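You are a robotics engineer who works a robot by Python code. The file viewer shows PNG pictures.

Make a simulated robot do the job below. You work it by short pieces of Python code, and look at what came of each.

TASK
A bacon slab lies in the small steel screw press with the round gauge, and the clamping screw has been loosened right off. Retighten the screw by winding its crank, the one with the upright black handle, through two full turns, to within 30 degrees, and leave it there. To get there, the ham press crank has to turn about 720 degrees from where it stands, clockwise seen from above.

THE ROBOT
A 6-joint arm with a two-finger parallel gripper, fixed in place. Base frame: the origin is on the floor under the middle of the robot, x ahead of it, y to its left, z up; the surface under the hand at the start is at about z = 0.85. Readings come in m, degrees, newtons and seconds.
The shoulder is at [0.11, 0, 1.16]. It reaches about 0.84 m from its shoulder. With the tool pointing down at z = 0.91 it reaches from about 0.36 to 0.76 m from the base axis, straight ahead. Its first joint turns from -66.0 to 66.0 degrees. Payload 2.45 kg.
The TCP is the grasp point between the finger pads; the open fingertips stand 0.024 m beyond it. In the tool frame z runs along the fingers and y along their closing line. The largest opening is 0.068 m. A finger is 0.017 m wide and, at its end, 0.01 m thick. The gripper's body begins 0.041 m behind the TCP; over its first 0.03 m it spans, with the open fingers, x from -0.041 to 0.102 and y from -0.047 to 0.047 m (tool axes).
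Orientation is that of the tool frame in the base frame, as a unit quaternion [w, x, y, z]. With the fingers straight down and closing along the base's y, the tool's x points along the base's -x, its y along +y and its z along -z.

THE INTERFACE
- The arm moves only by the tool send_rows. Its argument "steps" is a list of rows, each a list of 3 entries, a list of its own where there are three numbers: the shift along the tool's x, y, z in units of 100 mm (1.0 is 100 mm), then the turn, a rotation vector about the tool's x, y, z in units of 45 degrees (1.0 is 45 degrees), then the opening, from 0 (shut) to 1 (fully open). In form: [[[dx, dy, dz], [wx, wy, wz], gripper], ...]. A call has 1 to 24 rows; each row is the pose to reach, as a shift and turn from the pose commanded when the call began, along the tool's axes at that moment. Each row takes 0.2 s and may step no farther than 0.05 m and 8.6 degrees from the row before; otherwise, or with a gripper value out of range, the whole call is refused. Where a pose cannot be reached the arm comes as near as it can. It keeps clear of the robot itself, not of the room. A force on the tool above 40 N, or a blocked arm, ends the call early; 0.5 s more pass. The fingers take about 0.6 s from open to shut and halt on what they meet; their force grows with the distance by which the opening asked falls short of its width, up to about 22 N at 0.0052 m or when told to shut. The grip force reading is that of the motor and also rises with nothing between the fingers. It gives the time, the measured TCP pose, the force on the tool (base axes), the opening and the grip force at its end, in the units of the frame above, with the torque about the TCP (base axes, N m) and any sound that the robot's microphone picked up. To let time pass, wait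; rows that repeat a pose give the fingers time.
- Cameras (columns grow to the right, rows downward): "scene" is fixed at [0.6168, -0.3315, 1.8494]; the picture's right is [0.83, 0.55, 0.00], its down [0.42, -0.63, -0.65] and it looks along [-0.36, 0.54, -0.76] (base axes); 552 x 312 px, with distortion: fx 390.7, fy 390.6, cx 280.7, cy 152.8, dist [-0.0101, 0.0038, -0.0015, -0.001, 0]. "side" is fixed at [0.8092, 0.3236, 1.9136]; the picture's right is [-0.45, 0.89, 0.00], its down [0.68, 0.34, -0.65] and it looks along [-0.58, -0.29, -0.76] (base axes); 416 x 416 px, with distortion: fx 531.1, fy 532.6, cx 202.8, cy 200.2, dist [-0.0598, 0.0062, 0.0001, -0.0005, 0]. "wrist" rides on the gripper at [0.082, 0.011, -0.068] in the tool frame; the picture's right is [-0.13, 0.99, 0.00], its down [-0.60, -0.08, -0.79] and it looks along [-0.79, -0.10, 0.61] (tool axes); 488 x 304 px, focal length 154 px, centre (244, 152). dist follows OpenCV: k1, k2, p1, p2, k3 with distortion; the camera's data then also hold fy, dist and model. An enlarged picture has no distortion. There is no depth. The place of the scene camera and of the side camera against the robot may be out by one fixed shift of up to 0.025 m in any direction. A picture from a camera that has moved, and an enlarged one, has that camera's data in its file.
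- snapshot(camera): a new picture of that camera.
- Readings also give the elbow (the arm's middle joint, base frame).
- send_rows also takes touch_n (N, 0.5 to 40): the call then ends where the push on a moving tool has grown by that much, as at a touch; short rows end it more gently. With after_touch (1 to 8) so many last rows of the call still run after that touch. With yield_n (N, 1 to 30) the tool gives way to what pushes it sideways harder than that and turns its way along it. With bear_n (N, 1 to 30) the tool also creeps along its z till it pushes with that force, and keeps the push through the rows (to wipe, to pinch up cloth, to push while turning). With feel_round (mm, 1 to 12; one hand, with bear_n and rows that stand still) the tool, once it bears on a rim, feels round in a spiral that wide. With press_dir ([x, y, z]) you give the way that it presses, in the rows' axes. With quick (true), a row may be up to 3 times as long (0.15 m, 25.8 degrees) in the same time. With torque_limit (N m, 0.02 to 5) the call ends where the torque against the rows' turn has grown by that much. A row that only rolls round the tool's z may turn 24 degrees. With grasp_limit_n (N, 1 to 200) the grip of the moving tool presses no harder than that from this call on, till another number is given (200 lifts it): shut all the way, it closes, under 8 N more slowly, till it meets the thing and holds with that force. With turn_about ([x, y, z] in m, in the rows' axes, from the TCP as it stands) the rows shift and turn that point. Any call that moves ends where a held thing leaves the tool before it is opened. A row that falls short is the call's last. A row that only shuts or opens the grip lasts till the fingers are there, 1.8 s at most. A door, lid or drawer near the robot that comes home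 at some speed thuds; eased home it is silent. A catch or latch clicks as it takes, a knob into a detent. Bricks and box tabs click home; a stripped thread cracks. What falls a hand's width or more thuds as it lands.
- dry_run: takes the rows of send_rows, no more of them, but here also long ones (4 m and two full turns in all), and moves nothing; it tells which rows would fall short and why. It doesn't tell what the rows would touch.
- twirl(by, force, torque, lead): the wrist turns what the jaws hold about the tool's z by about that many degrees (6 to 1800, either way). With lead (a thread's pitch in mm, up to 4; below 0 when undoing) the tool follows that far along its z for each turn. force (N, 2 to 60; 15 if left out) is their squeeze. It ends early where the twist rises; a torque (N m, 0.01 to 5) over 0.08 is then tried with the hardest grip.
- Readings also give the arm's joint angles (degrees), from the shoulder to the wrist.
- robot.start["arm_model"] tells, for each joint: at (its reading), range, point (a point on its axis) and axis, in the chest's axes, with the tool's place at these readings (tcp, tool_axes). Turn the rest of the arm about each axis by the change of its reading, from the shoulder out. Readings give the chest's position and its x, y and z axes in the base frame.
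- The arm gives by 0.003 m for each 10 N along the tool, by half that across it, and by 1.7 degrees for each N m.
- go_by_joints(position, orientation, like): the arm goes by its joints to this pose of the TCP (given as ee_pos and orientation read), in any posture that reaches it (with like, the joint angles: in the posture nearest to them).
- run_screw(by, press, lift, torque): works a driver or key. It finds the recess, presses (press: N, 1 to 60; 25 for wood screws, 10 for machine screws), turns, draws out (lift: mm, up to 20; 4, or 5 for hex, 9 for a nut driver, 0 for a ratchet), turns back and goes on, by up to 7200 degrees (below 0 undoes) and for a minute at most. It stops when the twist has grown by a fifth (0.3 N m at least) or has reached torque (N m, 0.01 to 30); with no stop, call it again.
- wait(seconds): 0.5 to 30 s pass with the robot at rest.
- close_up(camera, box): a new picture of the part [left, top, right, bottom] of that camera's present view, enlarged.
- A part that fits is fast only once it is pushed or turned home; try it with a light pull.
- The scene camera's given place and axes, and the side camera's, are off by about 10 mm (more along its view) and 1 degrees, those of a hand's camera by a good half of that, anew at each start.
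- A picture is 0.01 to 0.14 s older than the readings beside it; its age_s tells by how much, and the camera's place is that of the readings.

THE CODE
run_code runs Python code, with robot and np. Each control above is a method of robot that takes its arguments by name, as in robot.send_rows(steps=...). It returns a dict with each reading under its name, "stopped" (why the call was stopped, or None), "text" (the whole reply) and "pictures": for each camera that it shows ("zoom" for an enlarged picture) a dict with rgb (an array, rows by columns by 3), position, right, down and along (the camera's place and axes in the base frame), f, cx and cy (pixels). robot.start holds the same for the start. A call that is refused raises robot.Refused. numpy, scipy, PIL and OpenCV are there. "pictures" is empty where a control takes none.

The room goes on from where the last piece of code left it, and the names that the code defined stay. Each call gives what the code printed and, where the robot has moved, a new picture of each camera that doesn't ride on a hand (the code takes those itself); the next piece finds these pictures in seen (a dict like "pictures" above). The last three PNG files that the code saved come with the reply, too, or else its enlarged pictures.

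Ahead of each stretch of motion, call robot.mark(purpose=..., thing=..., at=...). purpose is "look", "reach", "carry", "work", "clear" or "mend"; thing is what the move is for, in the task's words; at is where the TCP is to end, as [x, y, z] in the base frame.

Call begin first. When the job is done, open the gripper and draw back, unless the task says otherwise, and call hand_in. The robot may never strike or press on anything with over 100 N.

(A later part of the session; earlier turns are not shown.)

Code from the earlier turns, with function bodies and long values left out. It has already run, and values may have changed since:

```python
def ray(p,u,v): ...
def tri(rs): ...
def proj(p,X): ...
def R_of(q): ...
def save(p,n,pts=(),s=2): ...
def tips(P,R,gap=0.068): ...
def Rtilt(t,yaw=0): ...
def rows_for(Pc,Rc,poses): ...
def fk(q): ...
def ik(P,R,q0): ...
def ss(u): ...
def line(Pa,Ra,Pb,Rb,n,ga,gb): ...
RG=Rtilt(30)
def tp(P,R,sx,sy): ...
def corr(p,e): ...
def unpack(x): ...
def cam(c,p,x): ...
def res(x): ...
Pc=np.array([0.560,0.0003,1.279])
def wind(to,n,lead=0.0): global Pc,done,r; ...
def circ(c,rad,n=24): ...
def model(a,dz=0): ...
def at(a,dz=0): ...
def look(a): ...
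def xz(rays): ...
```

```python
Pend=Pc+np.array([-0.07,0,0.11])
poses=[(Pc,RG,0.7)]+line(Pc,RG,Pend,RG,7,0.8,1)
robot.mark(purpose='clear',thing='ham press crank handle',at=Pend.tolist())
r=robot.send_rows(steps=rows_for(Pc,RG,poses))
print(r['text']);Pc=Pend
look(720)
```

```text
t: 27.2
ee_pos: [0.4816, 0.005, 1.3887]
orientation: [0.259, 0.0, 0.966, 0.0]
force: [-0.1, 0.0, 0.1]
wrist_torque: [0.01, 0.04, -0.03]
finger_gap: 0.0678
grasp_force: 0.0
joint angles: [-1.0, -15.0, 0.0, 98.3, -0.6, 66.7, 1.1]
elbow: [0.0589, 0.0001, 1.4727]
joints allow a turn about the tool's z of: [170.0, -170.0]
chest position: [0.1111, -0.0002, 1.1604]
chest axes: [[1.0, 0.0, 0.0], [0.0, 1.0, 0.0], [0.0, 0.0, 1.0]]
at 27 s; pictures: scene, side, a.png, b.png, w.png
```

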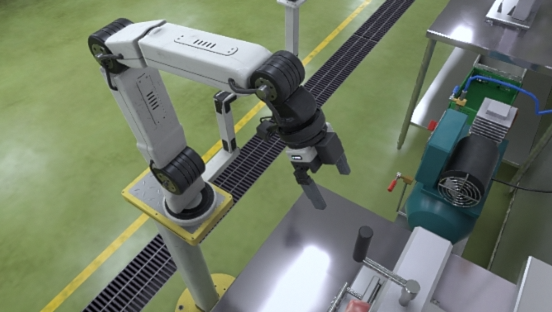

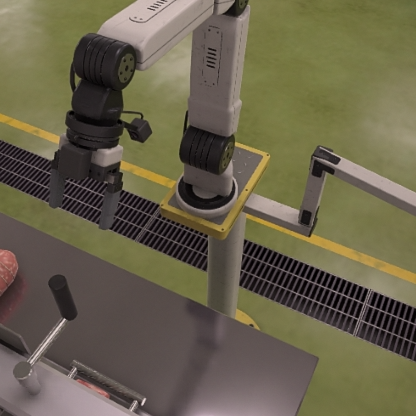

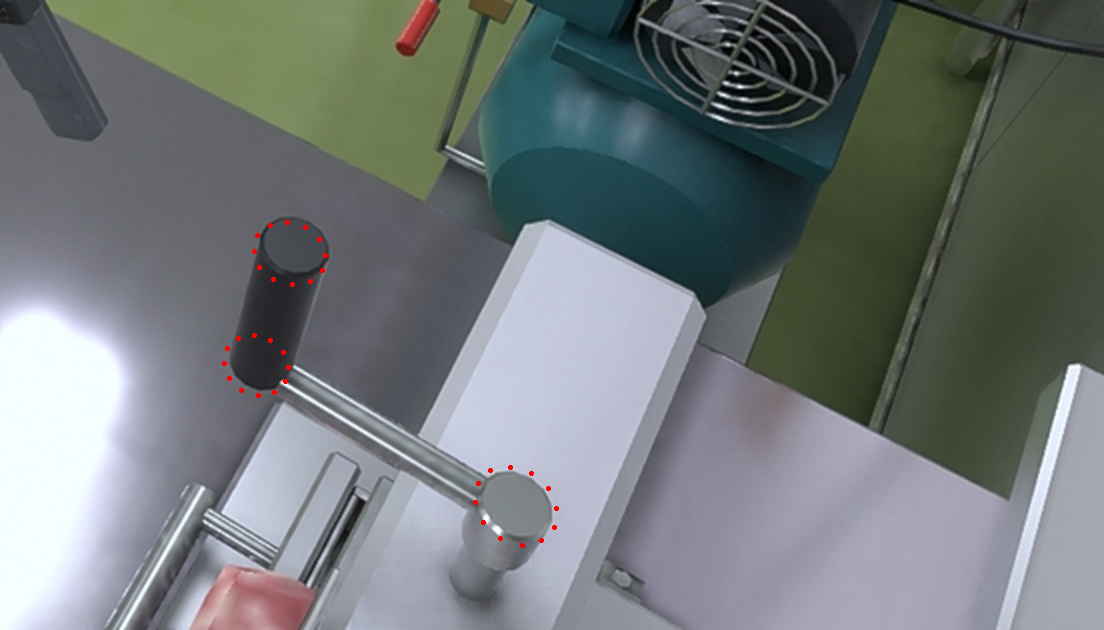

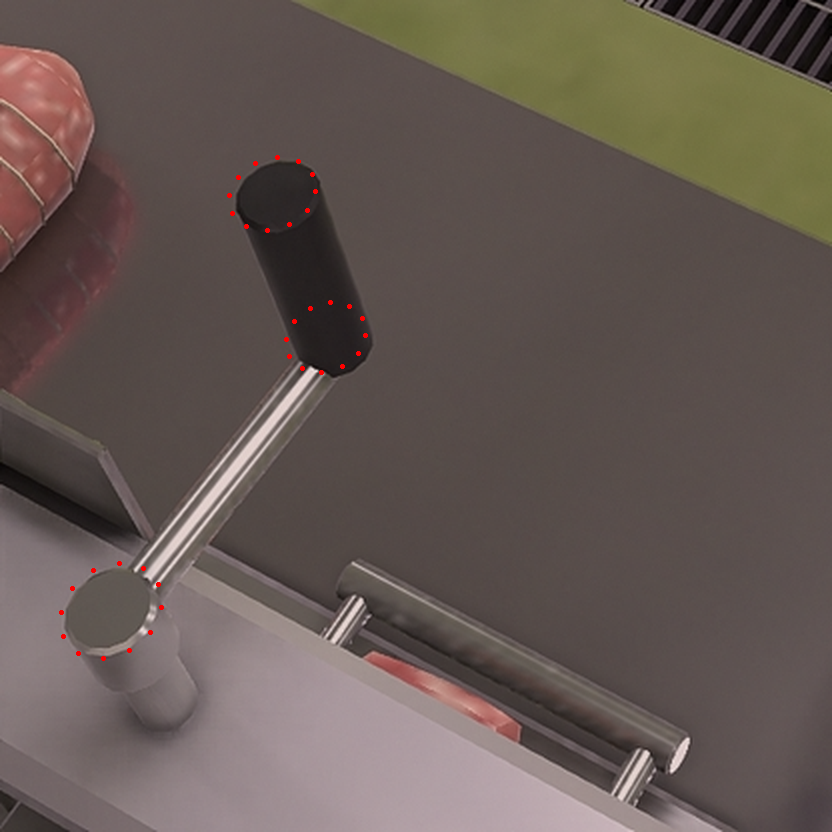

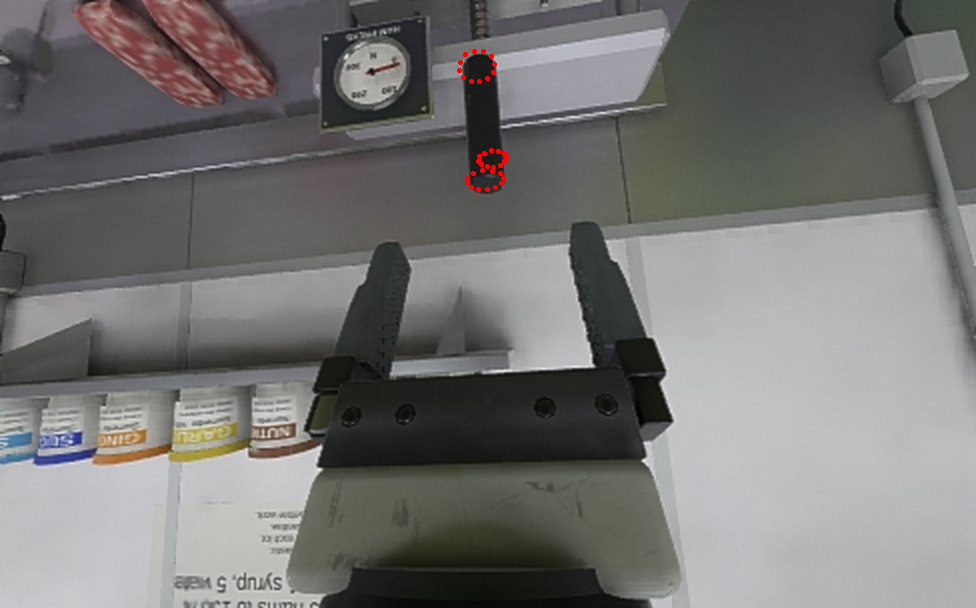

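Request:
hand_in()

```text
Handed in.
```

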